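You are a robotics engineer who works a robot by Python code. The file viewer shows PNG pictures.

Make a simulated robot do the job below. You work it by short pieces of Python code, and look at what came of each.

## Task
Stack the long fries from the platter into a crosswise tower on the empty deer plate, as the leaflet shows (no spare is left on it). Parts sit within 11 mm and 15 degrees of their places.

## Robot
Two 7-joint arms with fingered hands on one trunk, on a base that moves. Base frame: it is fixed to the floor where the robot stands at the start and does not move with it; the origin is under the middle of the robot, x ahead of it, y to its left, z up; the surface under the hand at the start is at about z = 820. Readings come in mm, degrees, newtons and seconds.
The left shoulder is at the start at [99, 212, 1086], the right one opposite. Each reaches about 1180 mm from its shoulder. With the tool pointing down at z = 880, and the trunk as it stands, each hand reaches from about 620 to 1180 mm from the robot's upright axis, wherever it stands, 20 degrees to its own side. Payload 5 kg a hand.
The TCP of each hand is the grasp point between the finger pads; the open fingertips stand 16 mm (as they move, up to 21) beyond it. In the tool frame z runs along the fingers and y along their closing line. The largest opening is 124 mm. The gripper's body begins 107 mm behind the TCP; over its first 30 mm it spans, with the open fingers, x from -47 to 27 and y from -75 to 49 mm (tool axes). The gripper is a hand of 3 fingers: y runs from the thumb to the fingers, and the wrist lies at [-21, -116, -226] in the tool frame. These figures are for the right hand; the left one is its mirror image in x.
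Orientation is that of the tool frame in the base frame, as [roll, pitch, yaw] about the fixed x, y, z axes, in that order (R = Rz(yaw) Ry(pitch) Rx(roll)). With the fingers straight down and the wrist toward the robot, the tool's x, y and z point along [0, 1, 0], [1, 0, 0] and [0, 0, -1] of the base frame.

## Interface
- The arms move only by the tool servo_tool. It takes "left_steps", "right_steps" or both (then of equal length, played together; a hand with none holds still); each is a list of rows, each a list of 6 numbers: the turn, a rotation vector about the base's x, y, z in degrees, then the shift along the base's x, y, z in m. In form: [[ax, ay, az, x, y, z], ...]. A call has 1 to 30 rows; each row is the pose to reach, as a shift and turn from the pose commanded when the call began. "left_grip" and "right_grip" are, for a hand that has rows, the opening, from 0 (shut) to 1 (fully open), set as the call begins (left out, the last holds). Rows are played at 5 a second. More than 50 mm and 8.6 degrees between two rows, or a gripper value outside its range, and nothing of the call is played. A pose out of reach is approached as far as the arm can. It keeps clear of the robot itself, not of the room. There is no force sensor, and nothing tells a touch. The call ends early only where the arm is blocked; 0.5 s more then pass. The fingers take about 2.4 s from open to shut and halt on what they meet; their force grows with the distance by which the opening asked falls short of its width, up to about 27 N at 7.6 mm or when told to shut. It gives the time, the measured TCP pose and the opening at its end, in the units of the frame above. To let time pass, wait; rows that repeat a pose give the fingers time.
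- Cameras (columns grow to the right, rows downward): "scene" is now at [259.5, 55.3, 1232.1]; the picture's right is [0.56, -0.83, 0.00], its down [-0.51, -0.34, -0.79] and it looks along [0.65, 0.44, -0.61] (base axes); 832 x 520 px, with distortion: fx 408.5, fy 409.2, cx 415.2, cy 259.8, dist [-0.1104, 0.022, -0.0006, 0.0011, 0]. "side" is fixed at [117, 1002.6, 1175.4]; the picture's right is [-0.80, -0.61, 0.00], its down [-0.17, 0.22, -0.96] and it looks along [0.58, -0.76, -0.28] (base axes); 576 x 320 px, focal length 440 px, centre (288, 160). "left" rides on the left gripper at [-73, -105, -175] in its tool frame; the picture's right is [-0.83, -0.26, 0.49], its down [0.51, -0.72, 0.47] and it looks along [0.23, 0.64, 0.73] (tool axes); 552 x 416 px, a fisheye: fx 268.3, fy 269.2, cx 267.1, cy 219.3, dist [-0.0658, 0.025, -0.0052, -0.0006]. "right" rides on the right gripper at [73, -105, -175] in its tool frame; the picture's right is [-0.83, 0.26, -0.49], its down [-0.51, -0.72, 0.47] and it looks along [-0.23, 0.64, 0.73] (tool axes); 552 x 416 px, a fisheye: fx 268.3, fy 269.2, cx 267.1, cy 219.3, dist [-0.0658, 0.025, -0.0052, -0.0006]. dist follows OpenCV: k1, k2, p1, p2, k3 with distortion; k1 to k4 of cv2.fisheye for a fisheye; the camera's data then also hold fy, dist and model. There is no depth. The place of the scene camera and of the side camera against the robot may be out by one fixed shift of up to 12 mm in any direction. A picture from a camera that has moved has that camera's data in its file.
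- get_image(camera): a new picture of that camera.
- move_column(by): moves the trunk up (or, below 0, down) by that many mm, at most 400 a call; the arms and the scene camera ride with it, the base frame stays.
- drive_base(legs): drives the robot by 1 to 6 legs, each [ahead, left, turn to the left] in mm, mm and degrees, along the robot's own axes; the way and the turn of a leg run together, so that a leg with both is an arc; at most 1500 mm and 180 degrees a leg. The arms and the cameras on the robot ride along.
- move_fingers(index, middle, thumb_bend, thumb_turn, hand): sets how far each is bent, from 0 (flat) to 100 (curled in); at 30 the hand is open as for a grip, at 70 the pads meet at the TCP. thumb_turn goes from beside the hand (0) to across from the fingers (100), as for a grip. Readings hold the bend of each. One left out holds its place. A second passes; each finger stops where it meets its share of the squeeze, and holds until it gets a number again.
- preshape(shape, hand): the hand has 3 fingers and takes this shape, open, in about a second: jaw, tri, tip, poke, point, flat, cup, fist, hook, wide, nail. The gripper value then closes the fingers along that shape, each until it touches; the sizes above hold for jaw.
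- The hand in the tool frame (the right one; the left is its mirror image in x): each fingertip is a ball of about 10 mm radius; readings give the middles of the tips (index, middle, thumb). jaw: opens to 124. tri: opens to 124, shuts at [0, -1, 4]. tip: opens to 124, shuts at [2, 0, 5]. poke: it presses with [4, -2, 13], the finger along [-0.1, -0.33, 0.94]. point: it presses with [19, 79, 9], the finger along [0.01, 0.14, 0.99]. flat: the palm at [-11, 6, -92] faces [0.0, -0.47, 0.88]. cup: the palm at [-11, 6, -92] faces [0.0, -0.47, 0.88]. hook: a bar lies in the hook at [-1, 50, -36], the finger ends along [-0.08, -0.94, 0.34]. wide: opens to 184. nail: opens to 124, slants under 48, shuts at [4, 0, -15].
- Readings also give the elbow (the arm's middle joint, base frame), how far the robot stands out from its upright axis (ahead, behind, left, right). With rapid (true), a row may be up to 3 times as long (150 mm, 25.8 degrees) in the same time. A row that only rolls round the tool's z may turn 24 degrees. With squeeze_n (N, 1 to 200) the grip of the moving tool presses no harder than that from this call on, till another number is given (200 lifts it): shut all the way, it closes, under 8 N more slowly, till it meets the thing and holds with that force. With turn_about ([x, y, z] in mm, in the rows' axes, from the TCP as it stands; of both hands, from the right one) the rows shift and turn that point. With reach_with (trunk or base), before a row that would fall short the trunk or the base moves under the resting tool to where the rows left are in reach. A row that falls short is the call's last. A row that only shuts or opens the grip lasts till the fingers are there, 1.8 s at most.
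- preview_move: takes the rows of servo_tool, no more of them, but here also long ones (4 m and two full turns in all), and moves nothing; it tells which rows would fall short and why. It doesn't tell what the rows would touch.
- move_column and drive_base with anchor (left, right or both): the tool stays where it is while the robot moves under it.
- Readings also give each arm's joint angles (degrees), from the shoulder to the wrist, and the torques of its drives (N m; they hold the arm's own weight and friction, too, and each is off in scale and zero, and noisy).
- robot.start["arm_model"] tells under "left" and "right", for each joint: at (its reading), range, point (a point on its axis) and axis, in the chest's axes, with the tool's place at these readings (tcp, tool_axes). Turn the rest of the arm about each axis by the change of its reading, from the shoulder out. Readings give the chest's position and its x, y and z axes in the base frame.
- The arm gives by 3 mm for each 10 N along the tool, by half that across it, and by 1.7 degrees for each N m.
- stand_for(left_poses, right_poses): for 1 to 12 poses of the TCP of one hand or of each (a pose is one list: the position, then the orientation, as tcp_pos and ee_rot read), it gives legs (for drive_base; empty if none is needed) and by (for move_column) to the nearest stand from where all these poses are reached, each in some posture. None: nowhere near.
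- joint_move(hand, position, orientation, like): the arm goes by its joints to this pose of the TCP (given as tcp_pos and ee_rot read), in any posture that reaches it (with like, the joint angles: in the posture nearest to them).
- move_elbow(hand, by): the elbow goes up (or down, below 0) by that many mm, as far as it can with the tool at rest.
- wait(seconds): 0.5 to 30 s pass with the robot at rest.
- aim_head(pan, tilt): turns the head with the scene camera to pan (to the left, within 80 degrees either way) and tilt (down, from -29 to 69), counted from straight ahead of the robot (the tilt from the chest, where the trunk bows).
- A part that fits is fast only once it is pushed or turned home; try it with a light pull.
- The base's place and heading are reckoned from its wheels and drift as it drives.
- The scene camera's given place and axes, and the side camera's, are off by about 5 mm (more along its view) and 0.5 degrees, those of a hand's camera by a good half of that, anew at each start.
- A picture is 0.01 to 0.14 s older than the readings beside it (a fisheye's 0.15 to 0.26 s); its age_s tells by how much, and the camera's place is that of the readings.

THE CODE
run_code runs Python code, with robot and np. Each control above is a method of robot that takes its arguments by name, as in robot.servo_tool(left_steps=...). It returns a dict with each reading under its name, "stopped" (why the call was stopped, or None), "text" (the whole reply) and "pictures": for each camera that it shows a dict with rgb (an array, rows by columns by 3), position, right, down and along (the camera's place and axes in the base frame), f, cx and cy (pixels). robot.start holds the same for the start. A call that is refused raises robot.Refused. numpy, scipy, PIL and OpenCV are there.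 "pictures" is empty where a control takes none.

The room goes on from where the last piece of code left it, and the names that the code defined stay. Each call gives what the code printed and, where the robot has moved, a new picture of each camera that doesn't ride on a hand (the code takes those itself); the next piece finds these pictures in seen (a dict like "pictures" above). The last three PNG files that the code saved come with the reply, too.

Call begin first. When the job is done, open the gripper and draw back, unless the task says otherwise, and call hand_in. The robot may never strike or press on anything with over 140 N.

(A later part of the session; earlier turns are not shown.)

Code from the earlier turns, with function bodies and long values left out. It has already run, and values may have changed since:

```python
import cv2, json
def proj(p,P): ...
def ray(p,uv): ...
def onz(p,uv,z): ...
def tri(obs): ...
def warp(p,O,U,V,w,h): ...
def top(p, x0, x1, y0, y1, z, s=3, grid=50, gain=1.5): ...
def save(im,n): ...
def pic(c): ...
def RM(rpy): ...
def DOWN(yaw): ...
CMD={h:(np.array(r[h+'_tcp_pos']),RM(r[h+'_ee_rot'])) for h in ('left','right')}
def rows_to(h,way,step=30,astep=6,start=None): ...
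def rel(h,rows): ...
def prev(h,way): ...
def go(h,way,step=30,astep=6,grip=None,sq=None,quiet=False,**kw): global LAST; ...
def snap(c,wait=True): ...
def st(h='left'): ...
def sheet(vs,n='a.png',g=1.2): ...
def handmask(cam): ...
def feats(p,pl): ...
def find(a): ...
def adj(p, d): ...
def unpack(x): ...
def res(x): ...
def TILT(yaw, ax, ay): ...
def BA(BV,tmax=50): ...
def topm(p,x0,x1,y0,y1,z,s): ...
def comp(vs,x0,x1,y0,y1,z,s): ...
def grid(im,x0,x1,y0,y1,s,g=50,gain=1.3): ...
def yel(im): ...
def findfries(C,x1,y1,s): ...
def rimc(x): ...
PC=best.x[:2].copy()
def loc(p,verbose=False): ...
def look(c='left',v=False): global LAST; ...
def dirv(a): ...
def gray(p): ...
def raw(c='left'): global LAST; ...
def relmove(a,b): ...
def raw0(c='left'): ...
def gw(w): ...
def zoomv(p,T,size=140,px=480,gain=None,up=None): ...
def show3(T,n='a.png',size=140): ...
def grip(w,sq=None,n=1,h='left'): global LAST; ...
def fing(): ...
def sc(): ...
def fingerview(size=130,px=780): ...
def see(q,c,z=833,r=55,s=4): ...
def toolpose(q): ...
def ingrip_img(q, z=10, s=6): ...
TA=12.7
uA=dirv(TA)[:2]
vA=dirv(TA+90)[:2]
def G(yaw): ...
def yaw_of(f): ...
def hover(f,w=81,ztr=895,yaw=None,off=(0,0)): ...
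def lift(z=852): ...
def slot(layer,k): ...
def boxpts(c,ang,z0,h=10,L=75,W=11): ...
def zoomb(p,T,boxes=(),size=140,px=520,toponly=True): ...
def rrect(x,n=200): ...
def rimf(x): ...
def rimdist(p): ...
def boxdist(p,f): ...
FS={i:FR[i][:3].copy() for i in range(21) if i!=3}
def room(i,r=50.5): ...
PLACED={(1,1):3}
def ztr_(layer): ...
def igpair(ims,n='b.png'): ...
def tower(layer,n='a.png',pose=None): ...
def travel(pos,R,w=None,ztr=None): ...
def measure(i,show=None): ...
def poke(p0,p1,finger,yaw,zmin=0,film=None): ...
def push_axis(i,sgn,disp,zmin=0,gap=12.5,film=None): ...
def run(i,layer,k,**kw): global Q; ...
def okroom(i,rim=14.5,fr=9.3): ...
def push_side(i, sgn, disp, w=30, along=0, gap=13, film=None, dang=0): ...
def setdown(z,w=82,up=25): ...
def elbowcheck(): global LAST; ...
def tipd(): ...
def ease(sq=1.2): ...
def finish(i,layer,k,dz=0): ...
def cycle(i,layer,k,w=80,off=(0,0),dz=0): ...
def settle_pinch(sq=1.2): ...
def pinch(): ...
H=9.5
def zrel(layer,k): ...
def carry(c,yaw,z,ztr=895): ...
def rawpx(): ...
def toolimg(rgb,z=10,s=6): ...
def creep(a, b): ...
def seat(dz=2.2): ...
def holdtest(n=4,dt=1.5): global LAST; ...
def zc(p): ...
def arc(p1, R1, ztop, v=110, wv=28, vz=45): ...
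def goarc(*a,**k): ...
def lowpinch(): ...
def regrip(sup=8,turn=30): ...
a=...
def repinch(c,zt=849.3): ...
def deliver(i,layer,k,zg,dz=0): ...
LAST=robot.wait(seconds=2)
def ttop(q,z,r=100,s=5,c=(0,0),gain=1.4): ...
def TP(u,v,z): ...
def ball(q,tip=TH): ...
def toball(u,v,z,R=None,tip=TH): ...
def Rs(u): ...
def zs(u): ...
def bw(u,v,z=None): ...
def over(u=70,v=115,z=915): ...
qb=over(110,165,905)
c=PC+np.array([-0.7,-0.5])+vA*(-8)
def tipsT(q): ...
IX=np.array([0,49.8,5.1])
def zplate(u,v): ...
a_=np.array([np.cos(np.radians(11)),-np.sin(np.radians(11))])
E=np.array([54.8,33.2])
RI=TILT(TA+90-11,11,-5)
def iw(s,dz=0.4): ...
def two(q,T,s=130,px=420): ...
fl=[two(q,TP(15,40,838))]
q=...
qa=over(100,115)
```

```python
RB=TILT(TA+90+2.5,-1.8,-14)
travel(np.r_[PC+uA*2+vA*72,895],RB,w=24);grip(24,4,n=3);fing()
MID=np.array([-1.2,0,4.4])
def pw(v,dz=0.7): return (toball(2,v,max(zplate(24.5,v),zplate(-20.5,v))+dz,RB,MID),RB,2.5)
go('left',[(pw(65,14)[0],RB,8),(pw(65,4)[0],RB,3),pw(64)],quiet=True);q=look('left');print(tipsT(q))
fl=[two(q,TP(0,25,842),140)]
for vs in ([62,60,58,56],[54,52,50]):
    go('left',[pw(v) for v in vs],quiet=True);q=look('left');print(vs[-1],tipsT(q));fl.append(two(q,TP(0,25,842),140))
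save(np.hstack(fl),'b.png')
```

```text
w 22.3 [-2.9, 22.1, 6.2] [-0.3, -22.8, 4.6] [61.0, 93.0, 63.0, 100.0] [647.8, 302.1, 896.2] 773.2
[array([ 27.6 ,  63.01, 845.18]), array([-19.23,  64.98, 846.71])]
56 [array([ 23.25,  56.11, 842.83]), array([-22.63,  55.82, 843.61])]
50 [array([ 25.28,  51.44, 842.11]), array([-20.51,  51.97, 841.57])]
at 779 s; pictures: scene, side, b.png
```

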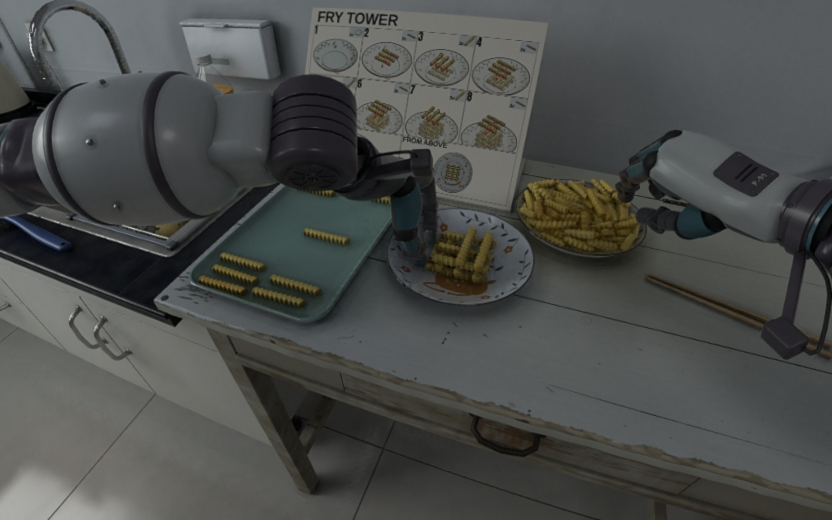

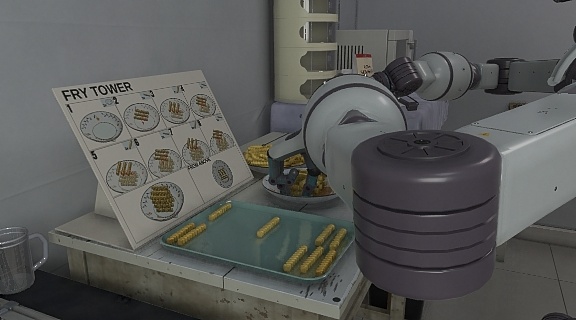

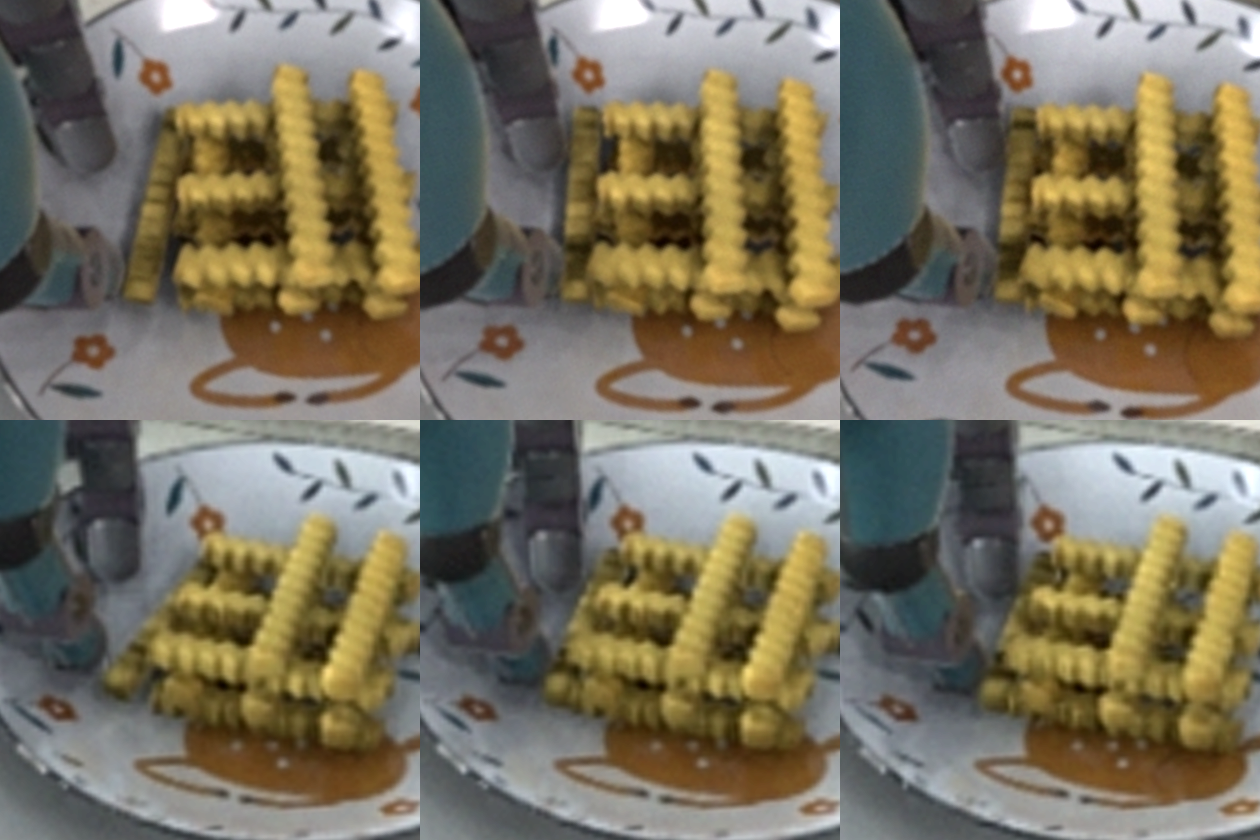

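```python
go('left',[pw(v) for v in (48.5,47.3,46.5)],quiet=True);q=look('left');print(tipsT(q))
go('left',[pw(49,1),pw(52,3),(pw(55,12)[0],RB,4),(pw(62,50)[0],RB,10)],quiet=True)
go('left',[((*(PC+vA*115+uA*100),915),G(TA+90))],grip=gw(80),quiet=True)
qa=look('left');qb=over(100,70);save(np.hstack([ttop(qa,837.5,65,6,(0,0)),ttop(qb,866,65,6,(0,0))]),'a.png');print(qa['position'],qb['position'])
```

```text
[array([ 24.76,  48.35, 842.38]), array([-21.32,  48.3 , 842.64])]
[ 645.06  272.15 1079.95] [ 655.14  226.72 1080.55]
at 787 s; pictures: scene, side, a.png
```

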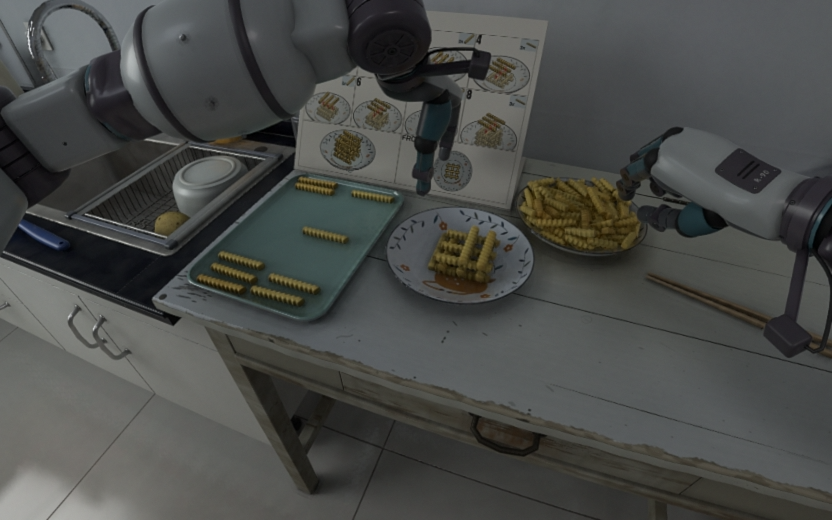

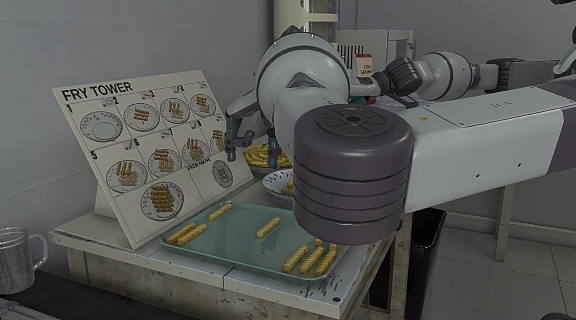

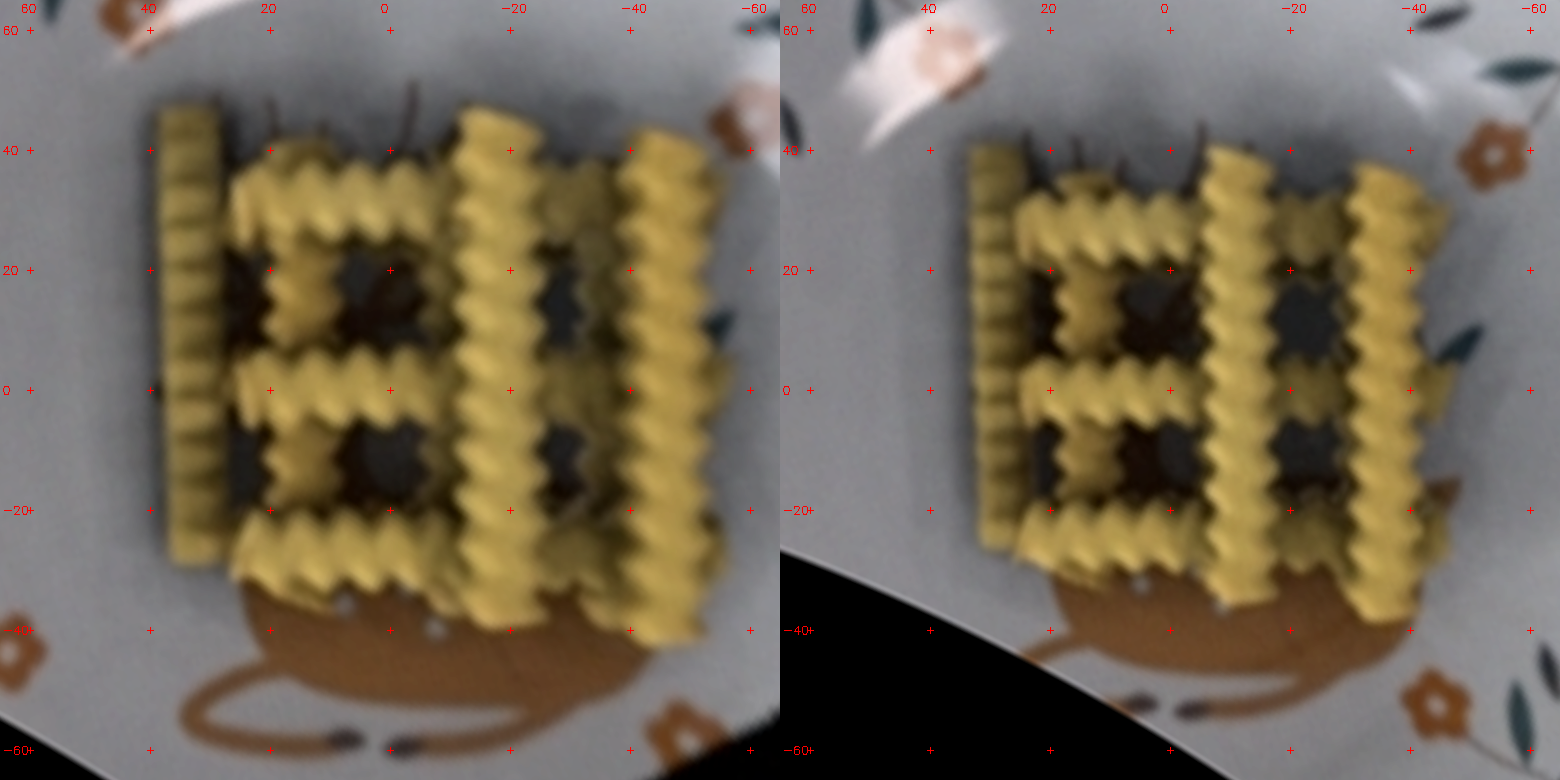

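```python
RG_=G(TA+90+1.2);M0=np.array([0,-0.6,4.4])
def gwp(u,z,v=33.2): return (toball(u,v,z,RG_,M0),RG_,2.5)
travel(gwp(8.5,880)[0],RG_,w=79);grip(79,4,n=2)
go('left',[(gwp(8.5,858)[0],RG_,6),gwp(8.3,846.5)],quiet=True);q=look('left');print(tipsT(q))
go('left',[gwp(u,max(zplate(u+50,33),zplate(u-50,33))+0.4) for u in (6.5,4.5,2.5,0.5,-1.5,-3)],quiet=True);q=look('left');print(tipsT(q))
go('left',[gwp(-0.3,841.6),gwp(0,841.2)],quiet=True);q=look('left');print(tipsT(q))
save(np.hstack([two(q,TP(0,30,838),140),np.vstack([zoomv(raw0('right'),TP(0,30,838),140,420)]*2)]),'a.png')
```

```text
[array([ 58.34,  33.04, 846.96]), array([-39.93,  30.52, 845.87])]
[array([ 47.68,  35.6 , 845.31]), array([-50.59,  33.21, 844.13])]
[array([ 49.67,  36.71, 844.23]), array([-48.59,  34.15, 843.18])]
at 795 s; pictures: scene, side, a.png
```

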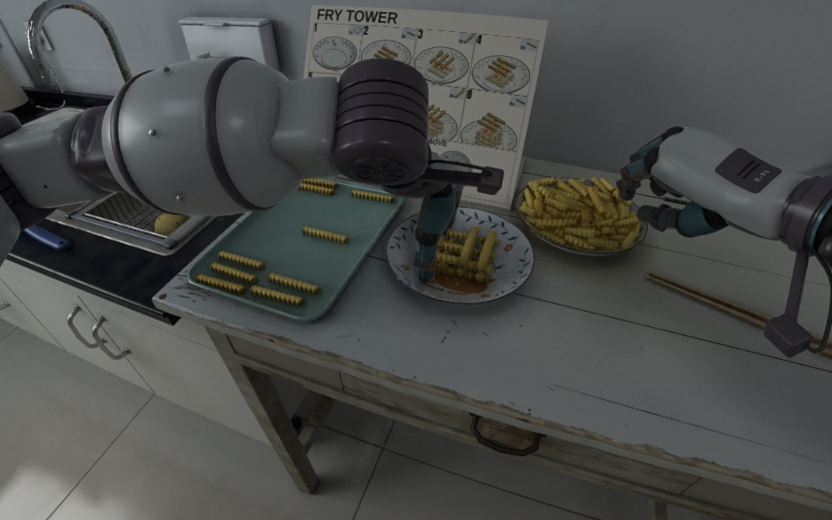

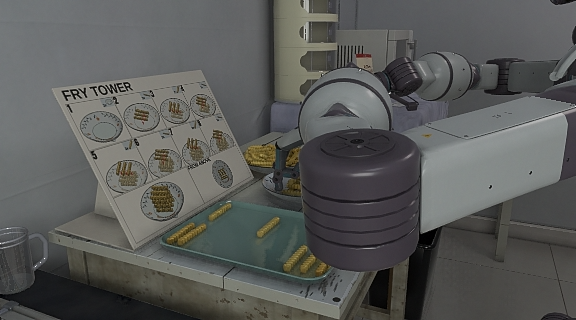

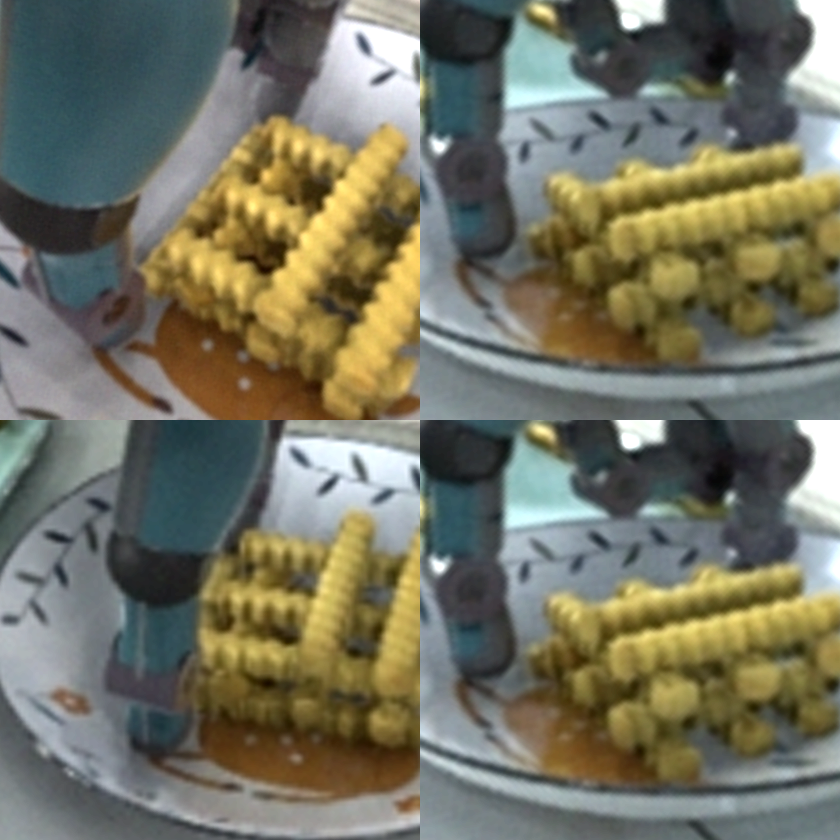

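```python
print(LAST['left_joint torques'])
go('left',[gwp(1,848,34),(gwp(1,860,36)[0],RG_,4),(gwp(1,895,42)[0],RG_,10)],quiet=True)
qa=over(100,115);save(ttop(qa,837.5,65,6,(0,0)),'a.png')
```

```text
[27.66, 10.08, 12.1, 2.82, -1.22, 0.45, 0.34]
at 800 s; pictures: scene, side, a.png
```

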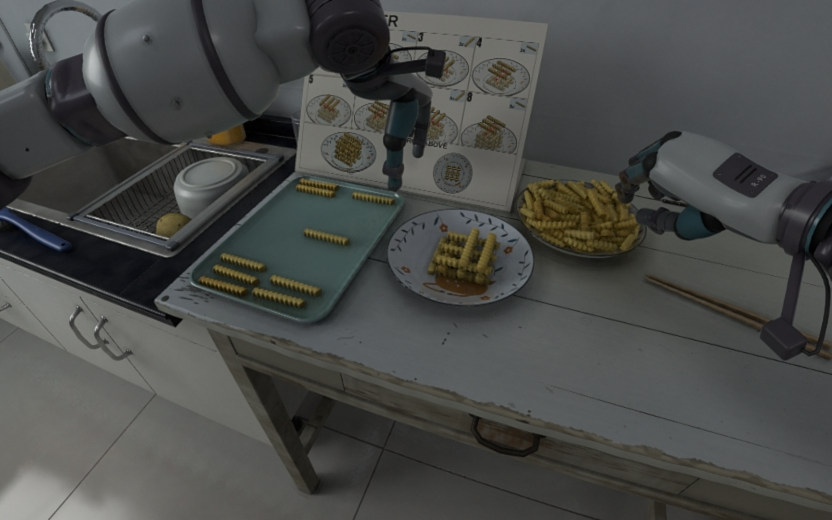

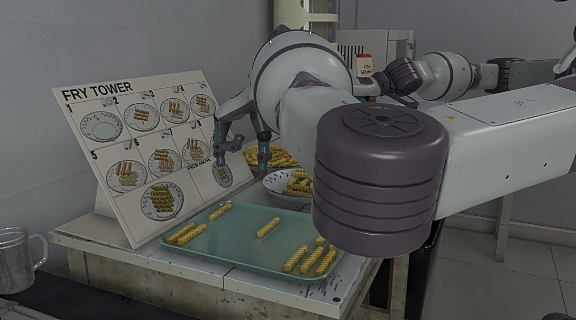

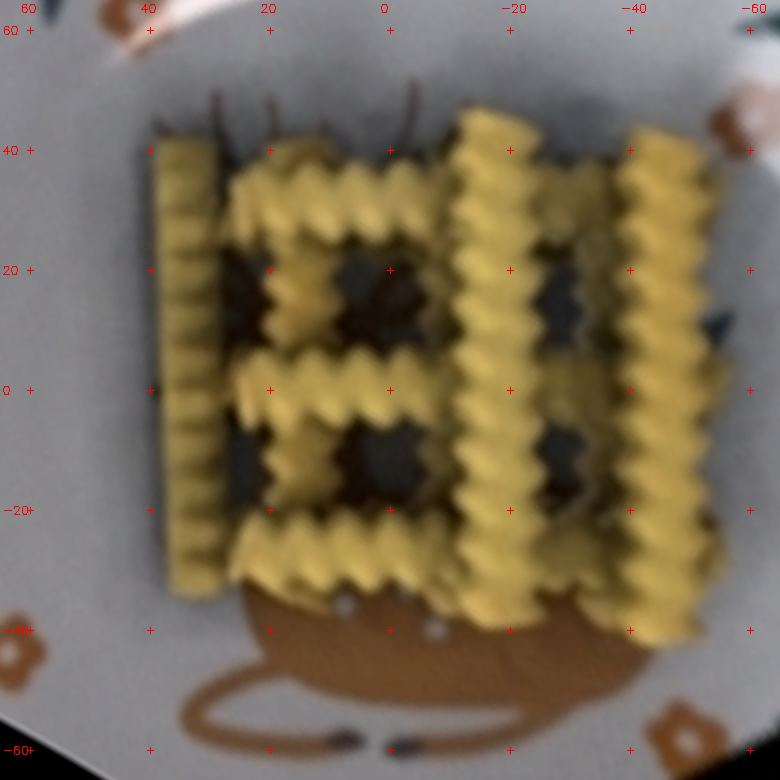

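```python
def servo_mid(t,R,tip=M0,n=4,tol=0.7,maxc=3.5,corr=None):
    corr=np.zeros(3) if corr is None else corr.copy()
    for k in range(n):
        go('left',[(toball(*(np.array(t)+corr),R,tip),R,2.5)],quiet=True);q=look('left');e=ball(q,tip)-t
        if np.abs(e).max()<tol: break
        corr=np.clip(corr-0.7*e*(np.abs(e)>0.4),-maxc,maxc)
    print('  at',ball(q,tip),'corr',corr,[b[2].round(1) for b in tipsT(q)]);return q,corr
travel(gwp(3,880)[0],RG_,w=79);go('left',[(gwp(3,856)[0],RG_,6),gwp(3,848)],quiet=True)
q,cr_=servo_mid((3,33.2,842.3),RG_)
q,cr_=servo_mid((0.3,33.2,841.2),RG_,corr=cr_)
grip(60,1.2,n=7);fing()
if 90<tipd()<96.5:
    q,cr_=servo_mid((0,33.2,839.3),RG_,corr=cr_,n=3);fing()
    p=CMD['left'][0];go('left',[(p+np.r_[vA*0.7,4],None,1.5),(p+np.r_[vA*2,8],None,1.5)],quiet=True);fing();q=look('left');print(ball(q,M0))
    LAST=robot.wait(seconds=2);fing()
show3(TP(0,30,840),'a.png',140)
```

```text
at [  2.84  35.56 842.09] corr [-1.45 -0.63 -0.24] [np.float64(843.3), np.float64(841.7)]
  at [  0.66  32.69 840.61] corr [-1.07 -1.58  0.14] [np.float64(841.4), np.float64(840.0)]
  w 72.5 [-0.1, 44.1, 5.8] [0.1, -49.5, 3.7] [47.0, 94.0, 45.0, 100.0] [653.1, 262.4, 845.3] 812.0
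  at [ -0.54  33.45 840.14] corr [-1.73  0.18 -1.33] [np.float64(840.3), np.float64(838.8)]
  w 72.9 [-0.2, 44.1, 5.2] [0.2, -47.7, 4.8] [47.0, 94.0, 45.0, 100.0] [653.1, 262.5, 844.4] 814.9
  w 72.9 [-0.2, 44.1, 5.2] [0.3, -48.7, 4.6] [47.0, 94.0, 45.0, 100.0] [652.1, 263.9, 851.5] 816.4
[ -0.43  34.85 847.64]
  w 72.9 [-0.2, 44.1, 5.2] [0.3, -48.7, 4.6] [47.0, 94.0, 45.0, 100.0] [652.1, 263.9, 851.3] 818.9
at 819 s; pictures: scene, side, a.png
```

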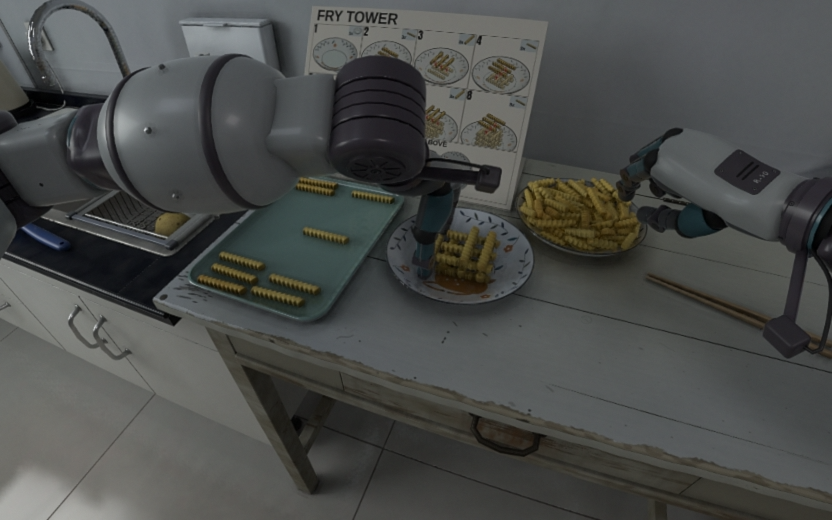

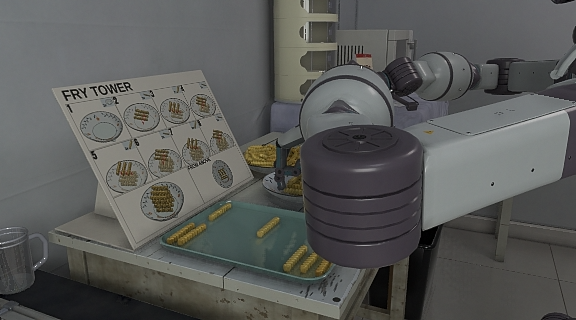

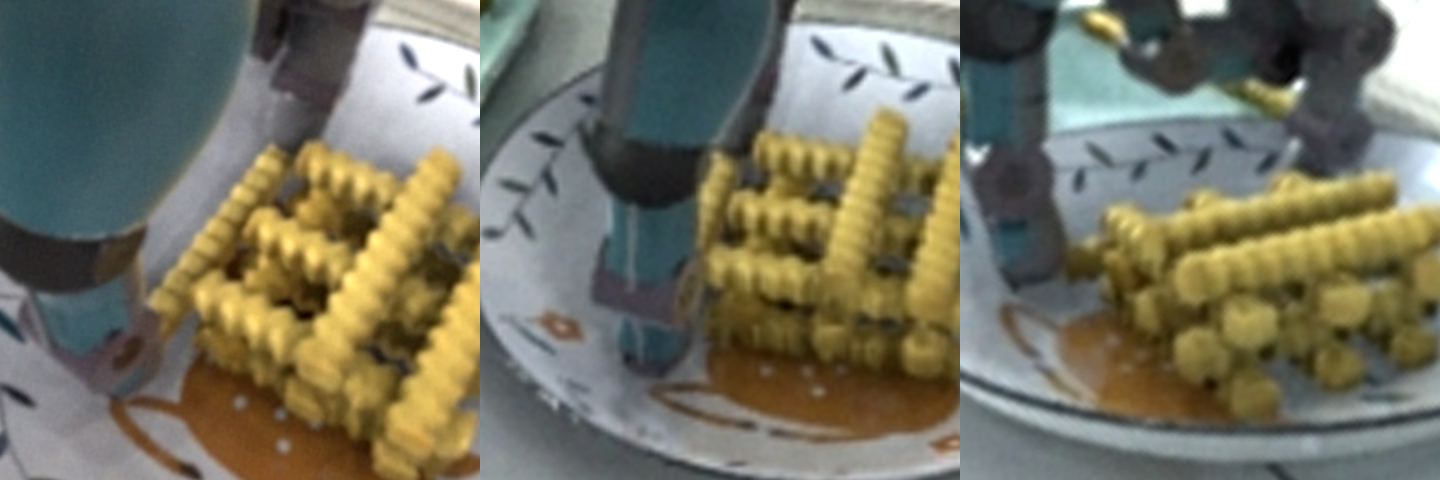

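```python
p=CMD['left'][0]
go('left',[(p+np.r_[vA*5,5],None,2),(p+np.r_[vA*10,14],None,4)],quiet=True)
c=np.array([560,490.])
goarc((*c,847),G(60),882,v=90);fing()
a=rawpx();save(np.clip(toolimg(a)*1.5,0,255).astype(np.uint8),'b.png')
if tipd()>90:
    go('left',[((*c,843),None,1.5),((*c,841.3),None,1)]);grip(80,n=4);go('left',[((*c,862),None,5)],quiet=True)
    FS[17]=np.array([*c,-30.]);q=measure(17,'a.png')
```

```text
!! None [ 1.4  0.1 12. ] 1.8136613683140763 clock: 825.0
left_tcp_pos: [561.4, 490.1, 859.0]
left_ee_rot: [177.2, -0.2, 60.1]
left_gripper_width: 60.9
left_shape: tip
left_bend: [51.0, 93.0, 51.0, 100.0]
left_fingertips: [[0.2, 39.0, 4.8], [13.7, -3.6, -57.2], [0.3, -42.5, 3.9]]
left_joint angles: [106.2, 102.2, -74.2, 121.5, 100.6, -45.7, -14.3]
left_joint torques: [-0.08, 11.58, 3.35, 0.74, -1.11, -1.6, -0.17]
left_elbow: [40.1, 687.7, 11
Traceback (most recent call last):
  File "code79", line 5, in <module>
    goarc((*c,847),G(60),882,v=90);fing()
    ~~~~~^^^^^^^^^^^^^^^^^^^^^^^^^
  File "code59", line 13, in goarc
    def goarc(*a,**k): go('left',arc(*a,**k),astep=8.5,quiet=True)
                       ~~^^^^^^^^^^^^^^^^^^^^^^^^^^^^^^^^^^^^^^^^^
  File "code4", line 37, in go
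    raise RuntimeError('move short')
RuntimeError: move short
at 825 s; pictures: scene, side
```

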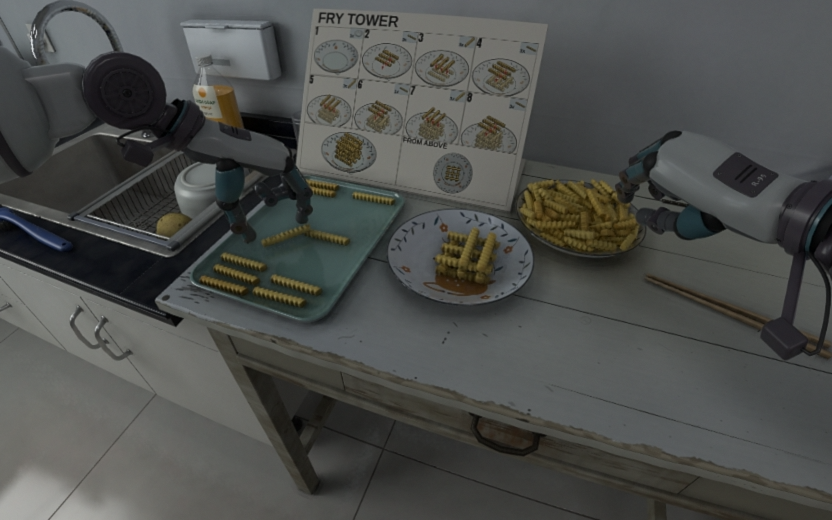

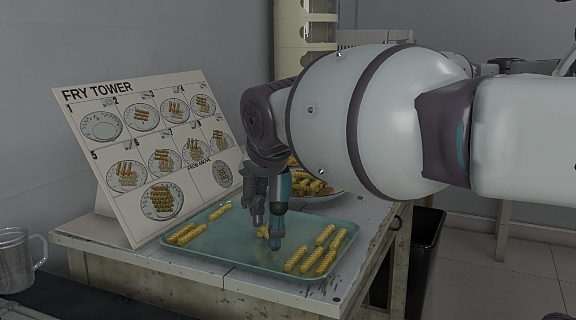

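```python
LAST=robot.servo_tool(left_steps=[[0,0,0,0,0,0.012],[0,0,0,0,0,0.025],[0,0,0,0,0,0.04],[0,0,0,0,0,0.053]])
LAST=robot.wait(seconds=1);print(LAST['left_tcp_pos'],LAST['left_ee_rot'])
if abs(LAST['left_tcp_pos'][2]-900)<3 and abs(LAST['left_ee_rot'][0]-179)<0.7: CMD['left']=(np.array([560,490,900.]),G(60));print('command frame kept')
else: CMD['left']=(np.array(LAST['left_tcp_pos']),RM(LAST['left_ee_rot']));print('resynced')
go('left',[((650,470,905),G(15))],grip=gw(80));q=look('left',True)
im=grid(comp([q],480,680,370,570,834,4),480,680,370,570,4)
save(np.hstack([im,cv2.resize(zoomv(sc(),(580,470,832),150),(800,800))]),'a.png')
```

```text
[561.8, 490.4, 899.9] [179.0, 0.0, 59.9]
command frame kept
left [650.0, 471.1, 905.4] [178.8, 0.0, 15.0] err [0.  1.1 0.4] w 82.9
loc n 127 107 d [ 0.05  0.    0.07 -0.75  0.46  1.12] tcp [651.54 470.64 904.43]
at 830 s; pictures: scene, side, a.png
```

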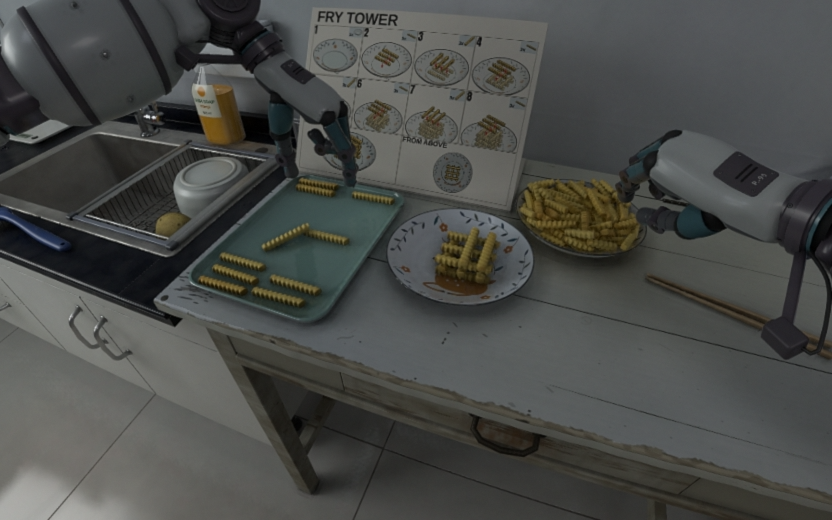

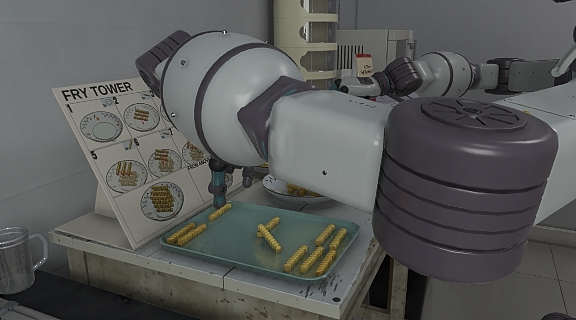

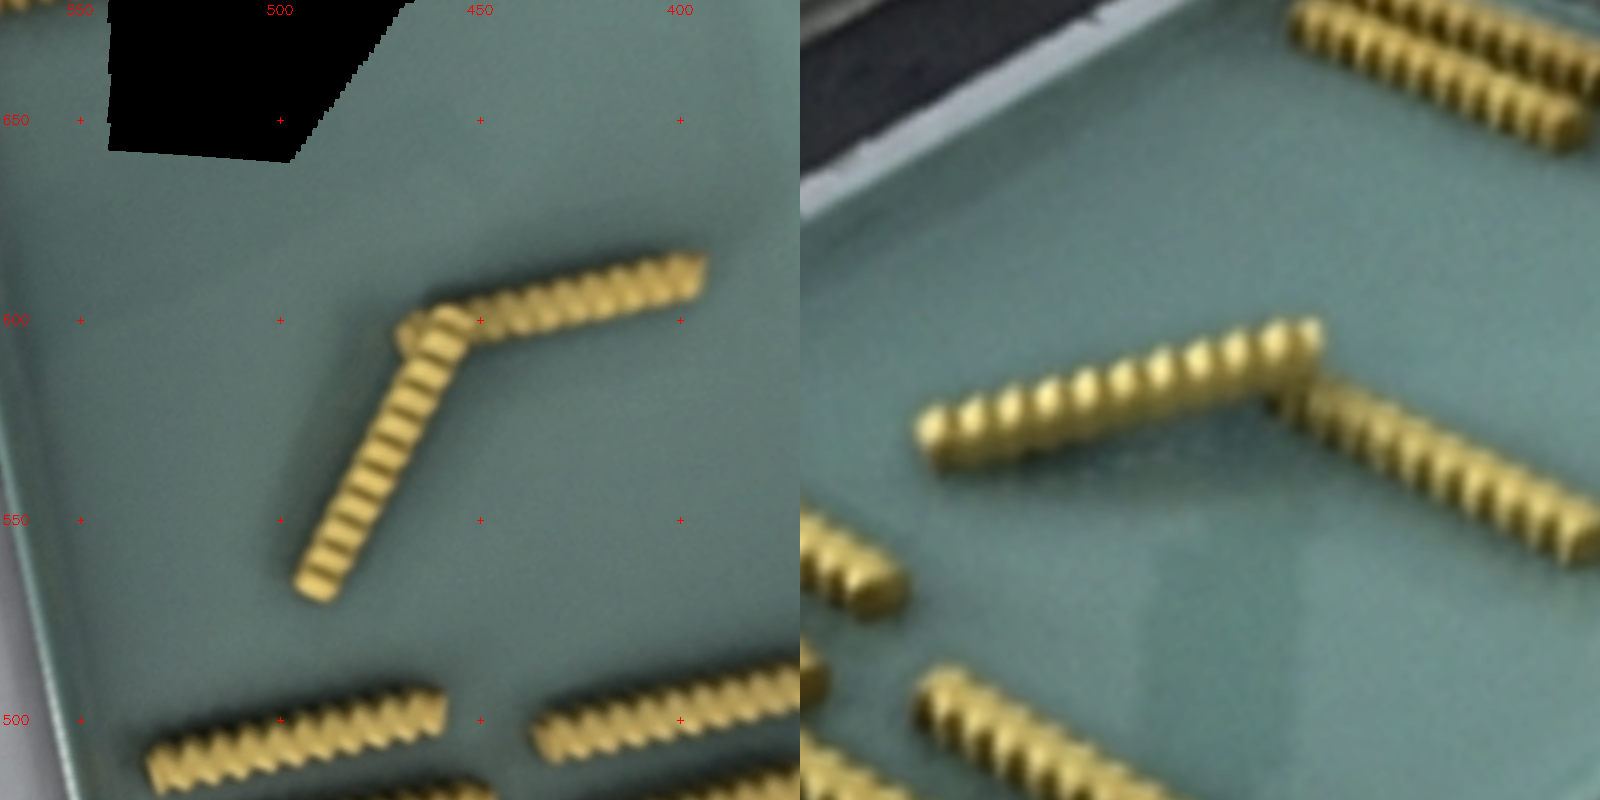

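```python
qa=over(100,70);qb=over(100,25)
save(np.hstack([ttop(qa,866,65,6,(0,0)),ttop(qb,837.7,65,6,(0,0))]),'a.png');print([( (q['position'][:2]-PC)@uA,(q['position'][:2]-PC)@vA) for q in (qa,qb)])
RB=TILT(TA+90+2.5,-1.8,14)
print(RB.apply([[21,-116,-226],[-73,-105,-175],[13,-4,-56],[25,-4,-45]])+TP(0,-60,847),LAST['right_tcp_pos'],raw0('right')['position'])
print(prev('left',[(toball(0,-63,880,RB,MID),RB),(toball(0,-60,842,RB,MID),RB)])['text'][:200])
```

```text
[(np.float64(-3.857543483750759), np.float64(-1.2408639779698698)), (np.float64(-3.840024021620925), np.float64(-45.39390975389837))]
[[ 563.79  107.59 1067.72]
 [ 596.65   34.7   995.86]
 [ 668.46  169.7   904.33]
 [ 665.04  183.59  896.57]] [740.7, 41.4, 954.6] [558.75 -78.02 990.65]
every row is in reach
left fingertips at the last pose, as now bent (base frame): [[721.0, 186.0, 843.0], [668.0, 170.0, 905.0], [624.0, 161.0, 841.0]]
at 835 s; pictures: scene, side, a.png
```

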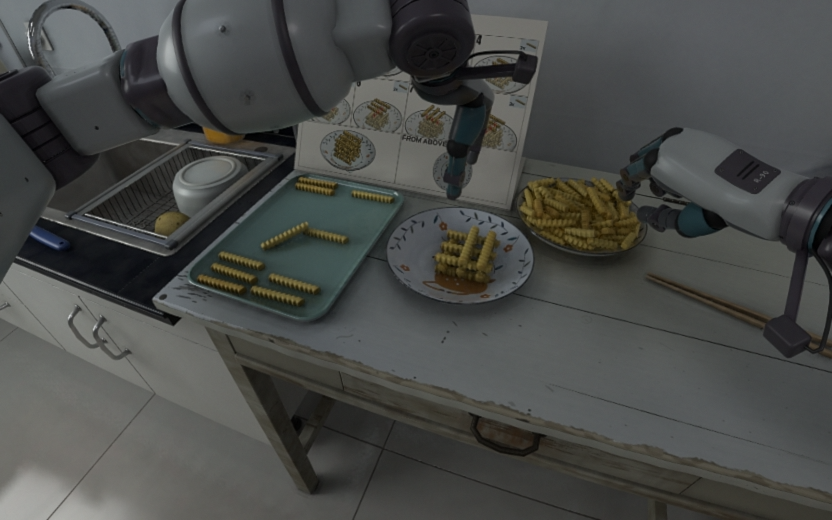

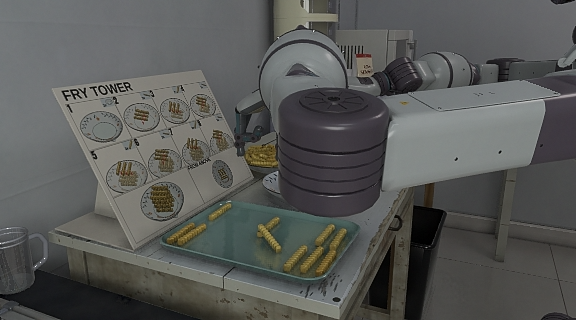

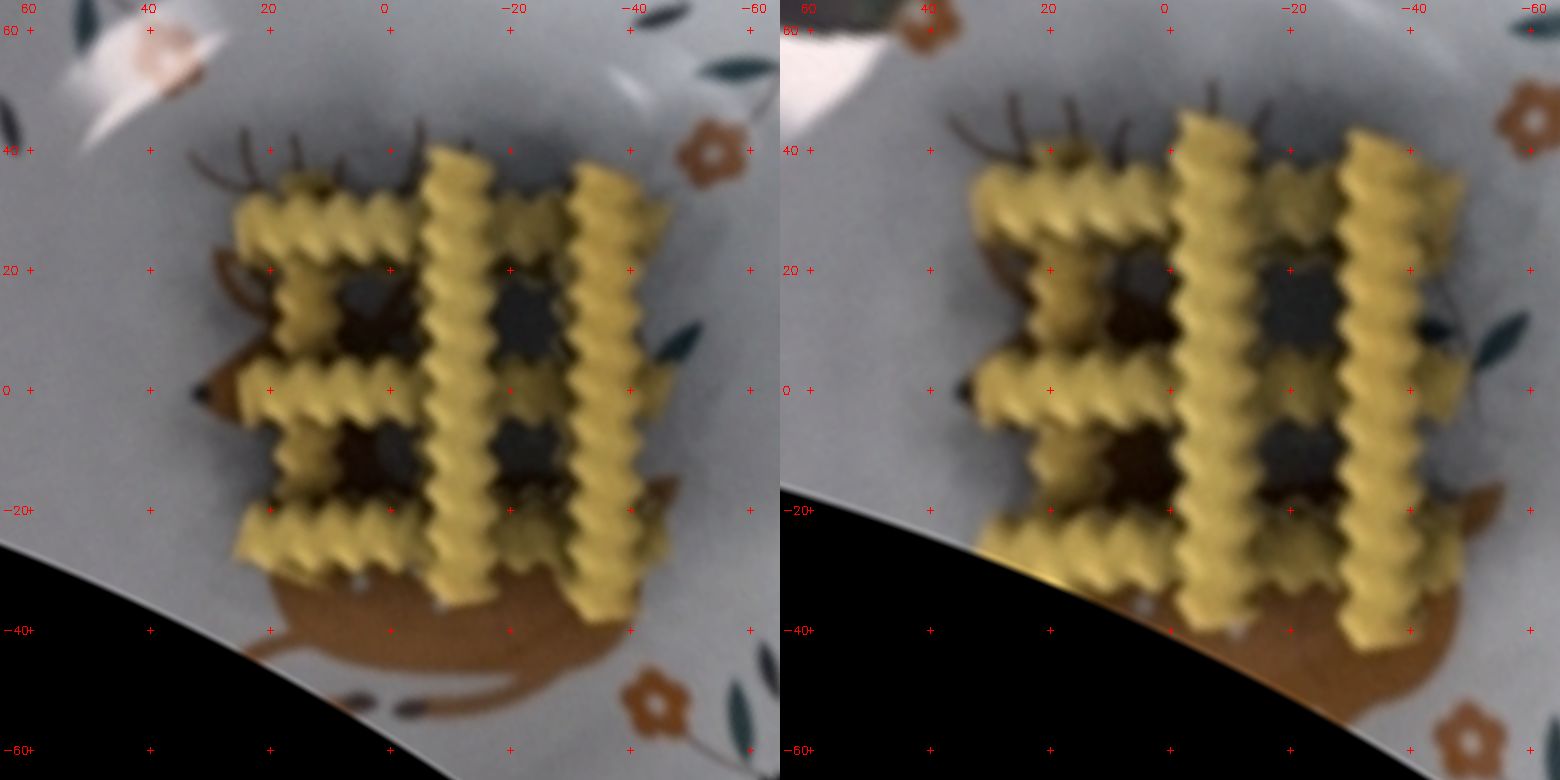

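```python
RH=CMD['right'][0].copy()
go('right',[(RH+[0,-60,15],None,15)]);st('right')
RB=TILT(TA+90+1.2,-1.5,16)
travel(toball(0.5,-66,895,RB,MID),RB,w=31.5);grip(31.5,4,n=3);fing()
MID=np.array([-0.6,-0.3,4.4])
def pw(v,dz=0.3): return (toball(0.5,v,zplate(26.5,v)+dz,RB,MID),RB,2.5)
go('left',[(pw(-64,22)[0],RB,8),(pw(-64,5)[0],RB,3)],quiet=True)
q,cr_=servo_mid((0.5,-61.5,846.2),RB,MID,n=2)
def three(q,T,s=130): return np.vstack([zoomv(x,T,s,340) for x in (q,sc(),raw0('right'))])
fl=[three(q,TP(0,-25,845))]
for vs in ([-59.5,-58,-56.5,-55],[-53.5,-52,-50.5]):
    go('left',[(pw(v)[0]+np.r_[uA*cr_[0]+vA*cr_[1],cr_[2]],RB,2.5) for v in vs],quiet=True);q=look('left');print(vs[-1],tipsT(q));fl.append(three(q,TP(0,-25,845)))
save(np.hstack(fl),'b.png')
```

```text
right [740.3, -19.8, 971.5] [142.1, 25.3, 150.2] err [0.3 0.2 1.5] w 11.0
  elbow [390.1, -594.9, 1075.8] [124.3, 57.0, -88.4, 122.9, 48.7, -18.6, 15.8] chest [84.0, 0.8, 1093.1]
  w 31.0 [-2.1, 25.9, 5.9] [0.0, -28.6, 4.8] [59.0, 93.0, 60.0, 100.0] [676.4, 166.7, 901.8] 840.1
  at [  0.02 -62.13 845.36] corr [-0.71  0.14 -0.47] [np.float64(844.1), np.float64(845.0)]
-55 [array([ 25.92, -55.06, 841.95]), array([-26.61, -55.23, 842.57])]
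-50.5 [array([ 27.91, -52.29, 840.07]), array([-24.74, -51.17, 840.86])]
at 848 s; pictures: scene, side, b.png
```

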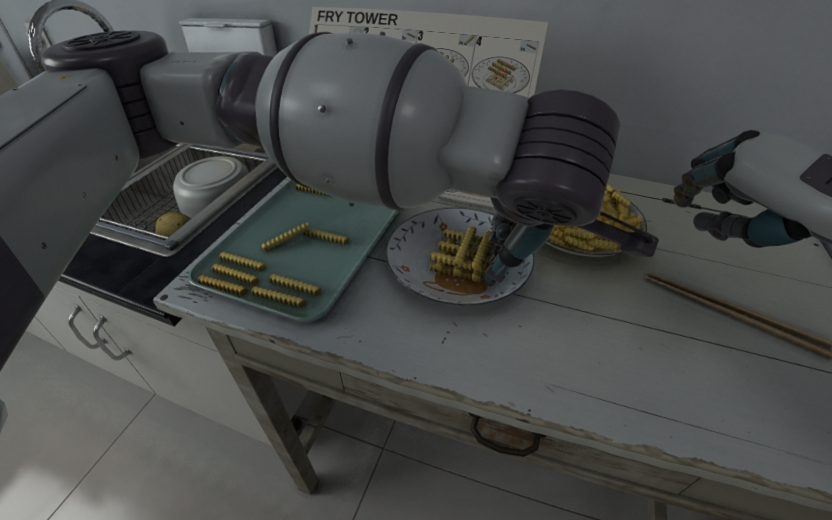

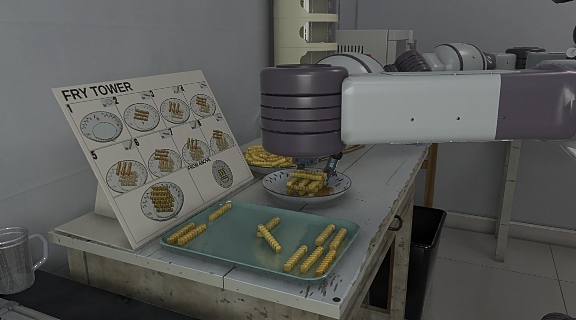

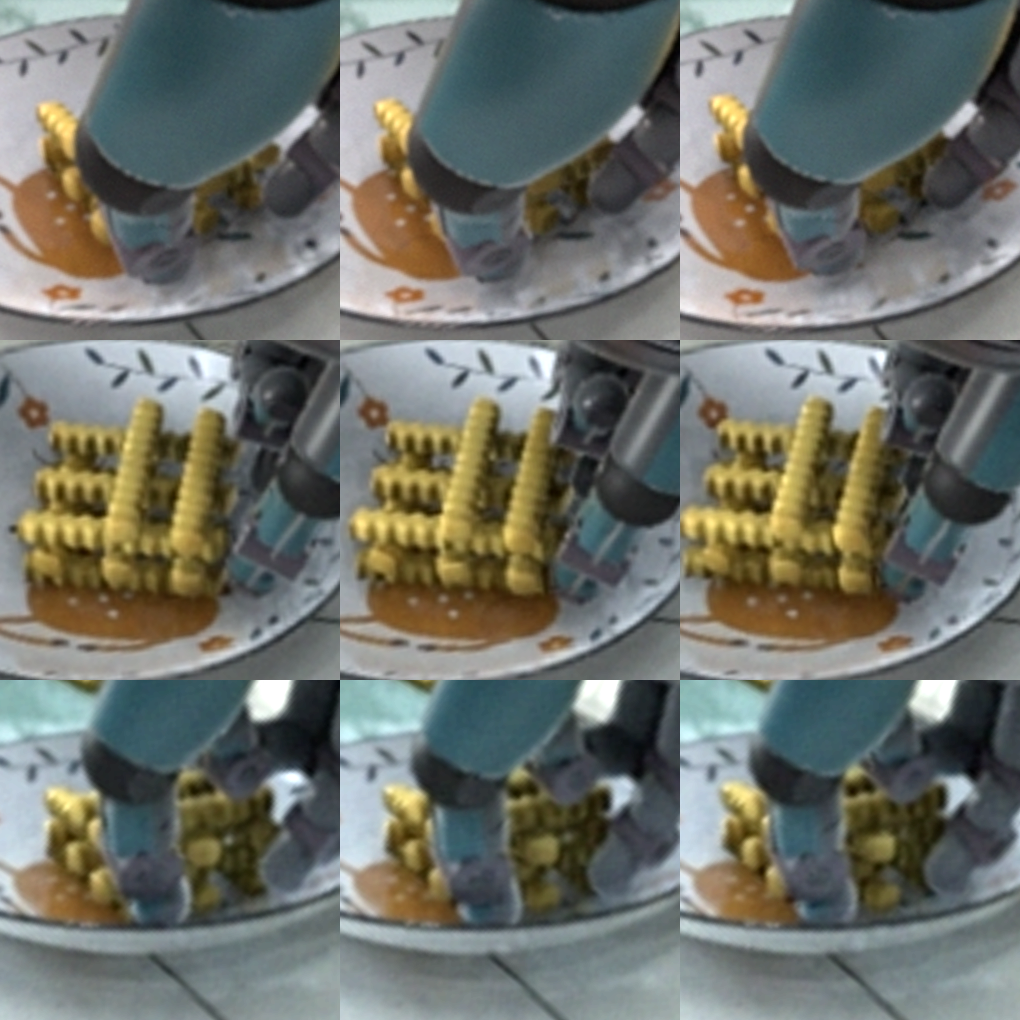

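```python
def backoff():
    p=CMD['left'][0]
    go('left',[(p+np.r_[-vA*3,1.5],None,2),(p+np.r_[-vA*7,8],None,3),(p+np.r_[-vA*12,25],None,6),(p+np.r_[-vA*15,65],None,12)],quiet=True)
backoff()
go('left',[((*(PC+vA*70+uA*90),915),G(TA+90))],grip=gw(80),quiet=True)
def survey(zs,n='a.png'):
    qa=over(90,70);qb=over(20,75);qc=over(90,150,905)
    save(np.hstack([ttop(qa,zs[0],65,6),ttop(qc,zs[1],65,6)]),n)
    return qa,qb,qc
qa,qb,qc=survey((861,837.7))
qs=look('scene');qr=look('right')
def boxes(l): return [boxpts(slot(l,k)[0],slot(l,k)[1]+90,828.4+(l-1)*H,h=H) for k in (-1,0,1) if (l,k) in PLACED]
save(np.hstack([zoomb(qs,TP(0,0,845),boxes(1),120),zoomb(qr,TP(0,0,845),boxes(1),120),zoomb(qb,TP(0,0,845),boxes(1),120)]),'b.png')
```

```text
at 858 s; pictures: scene, side, a.png, b.png
```

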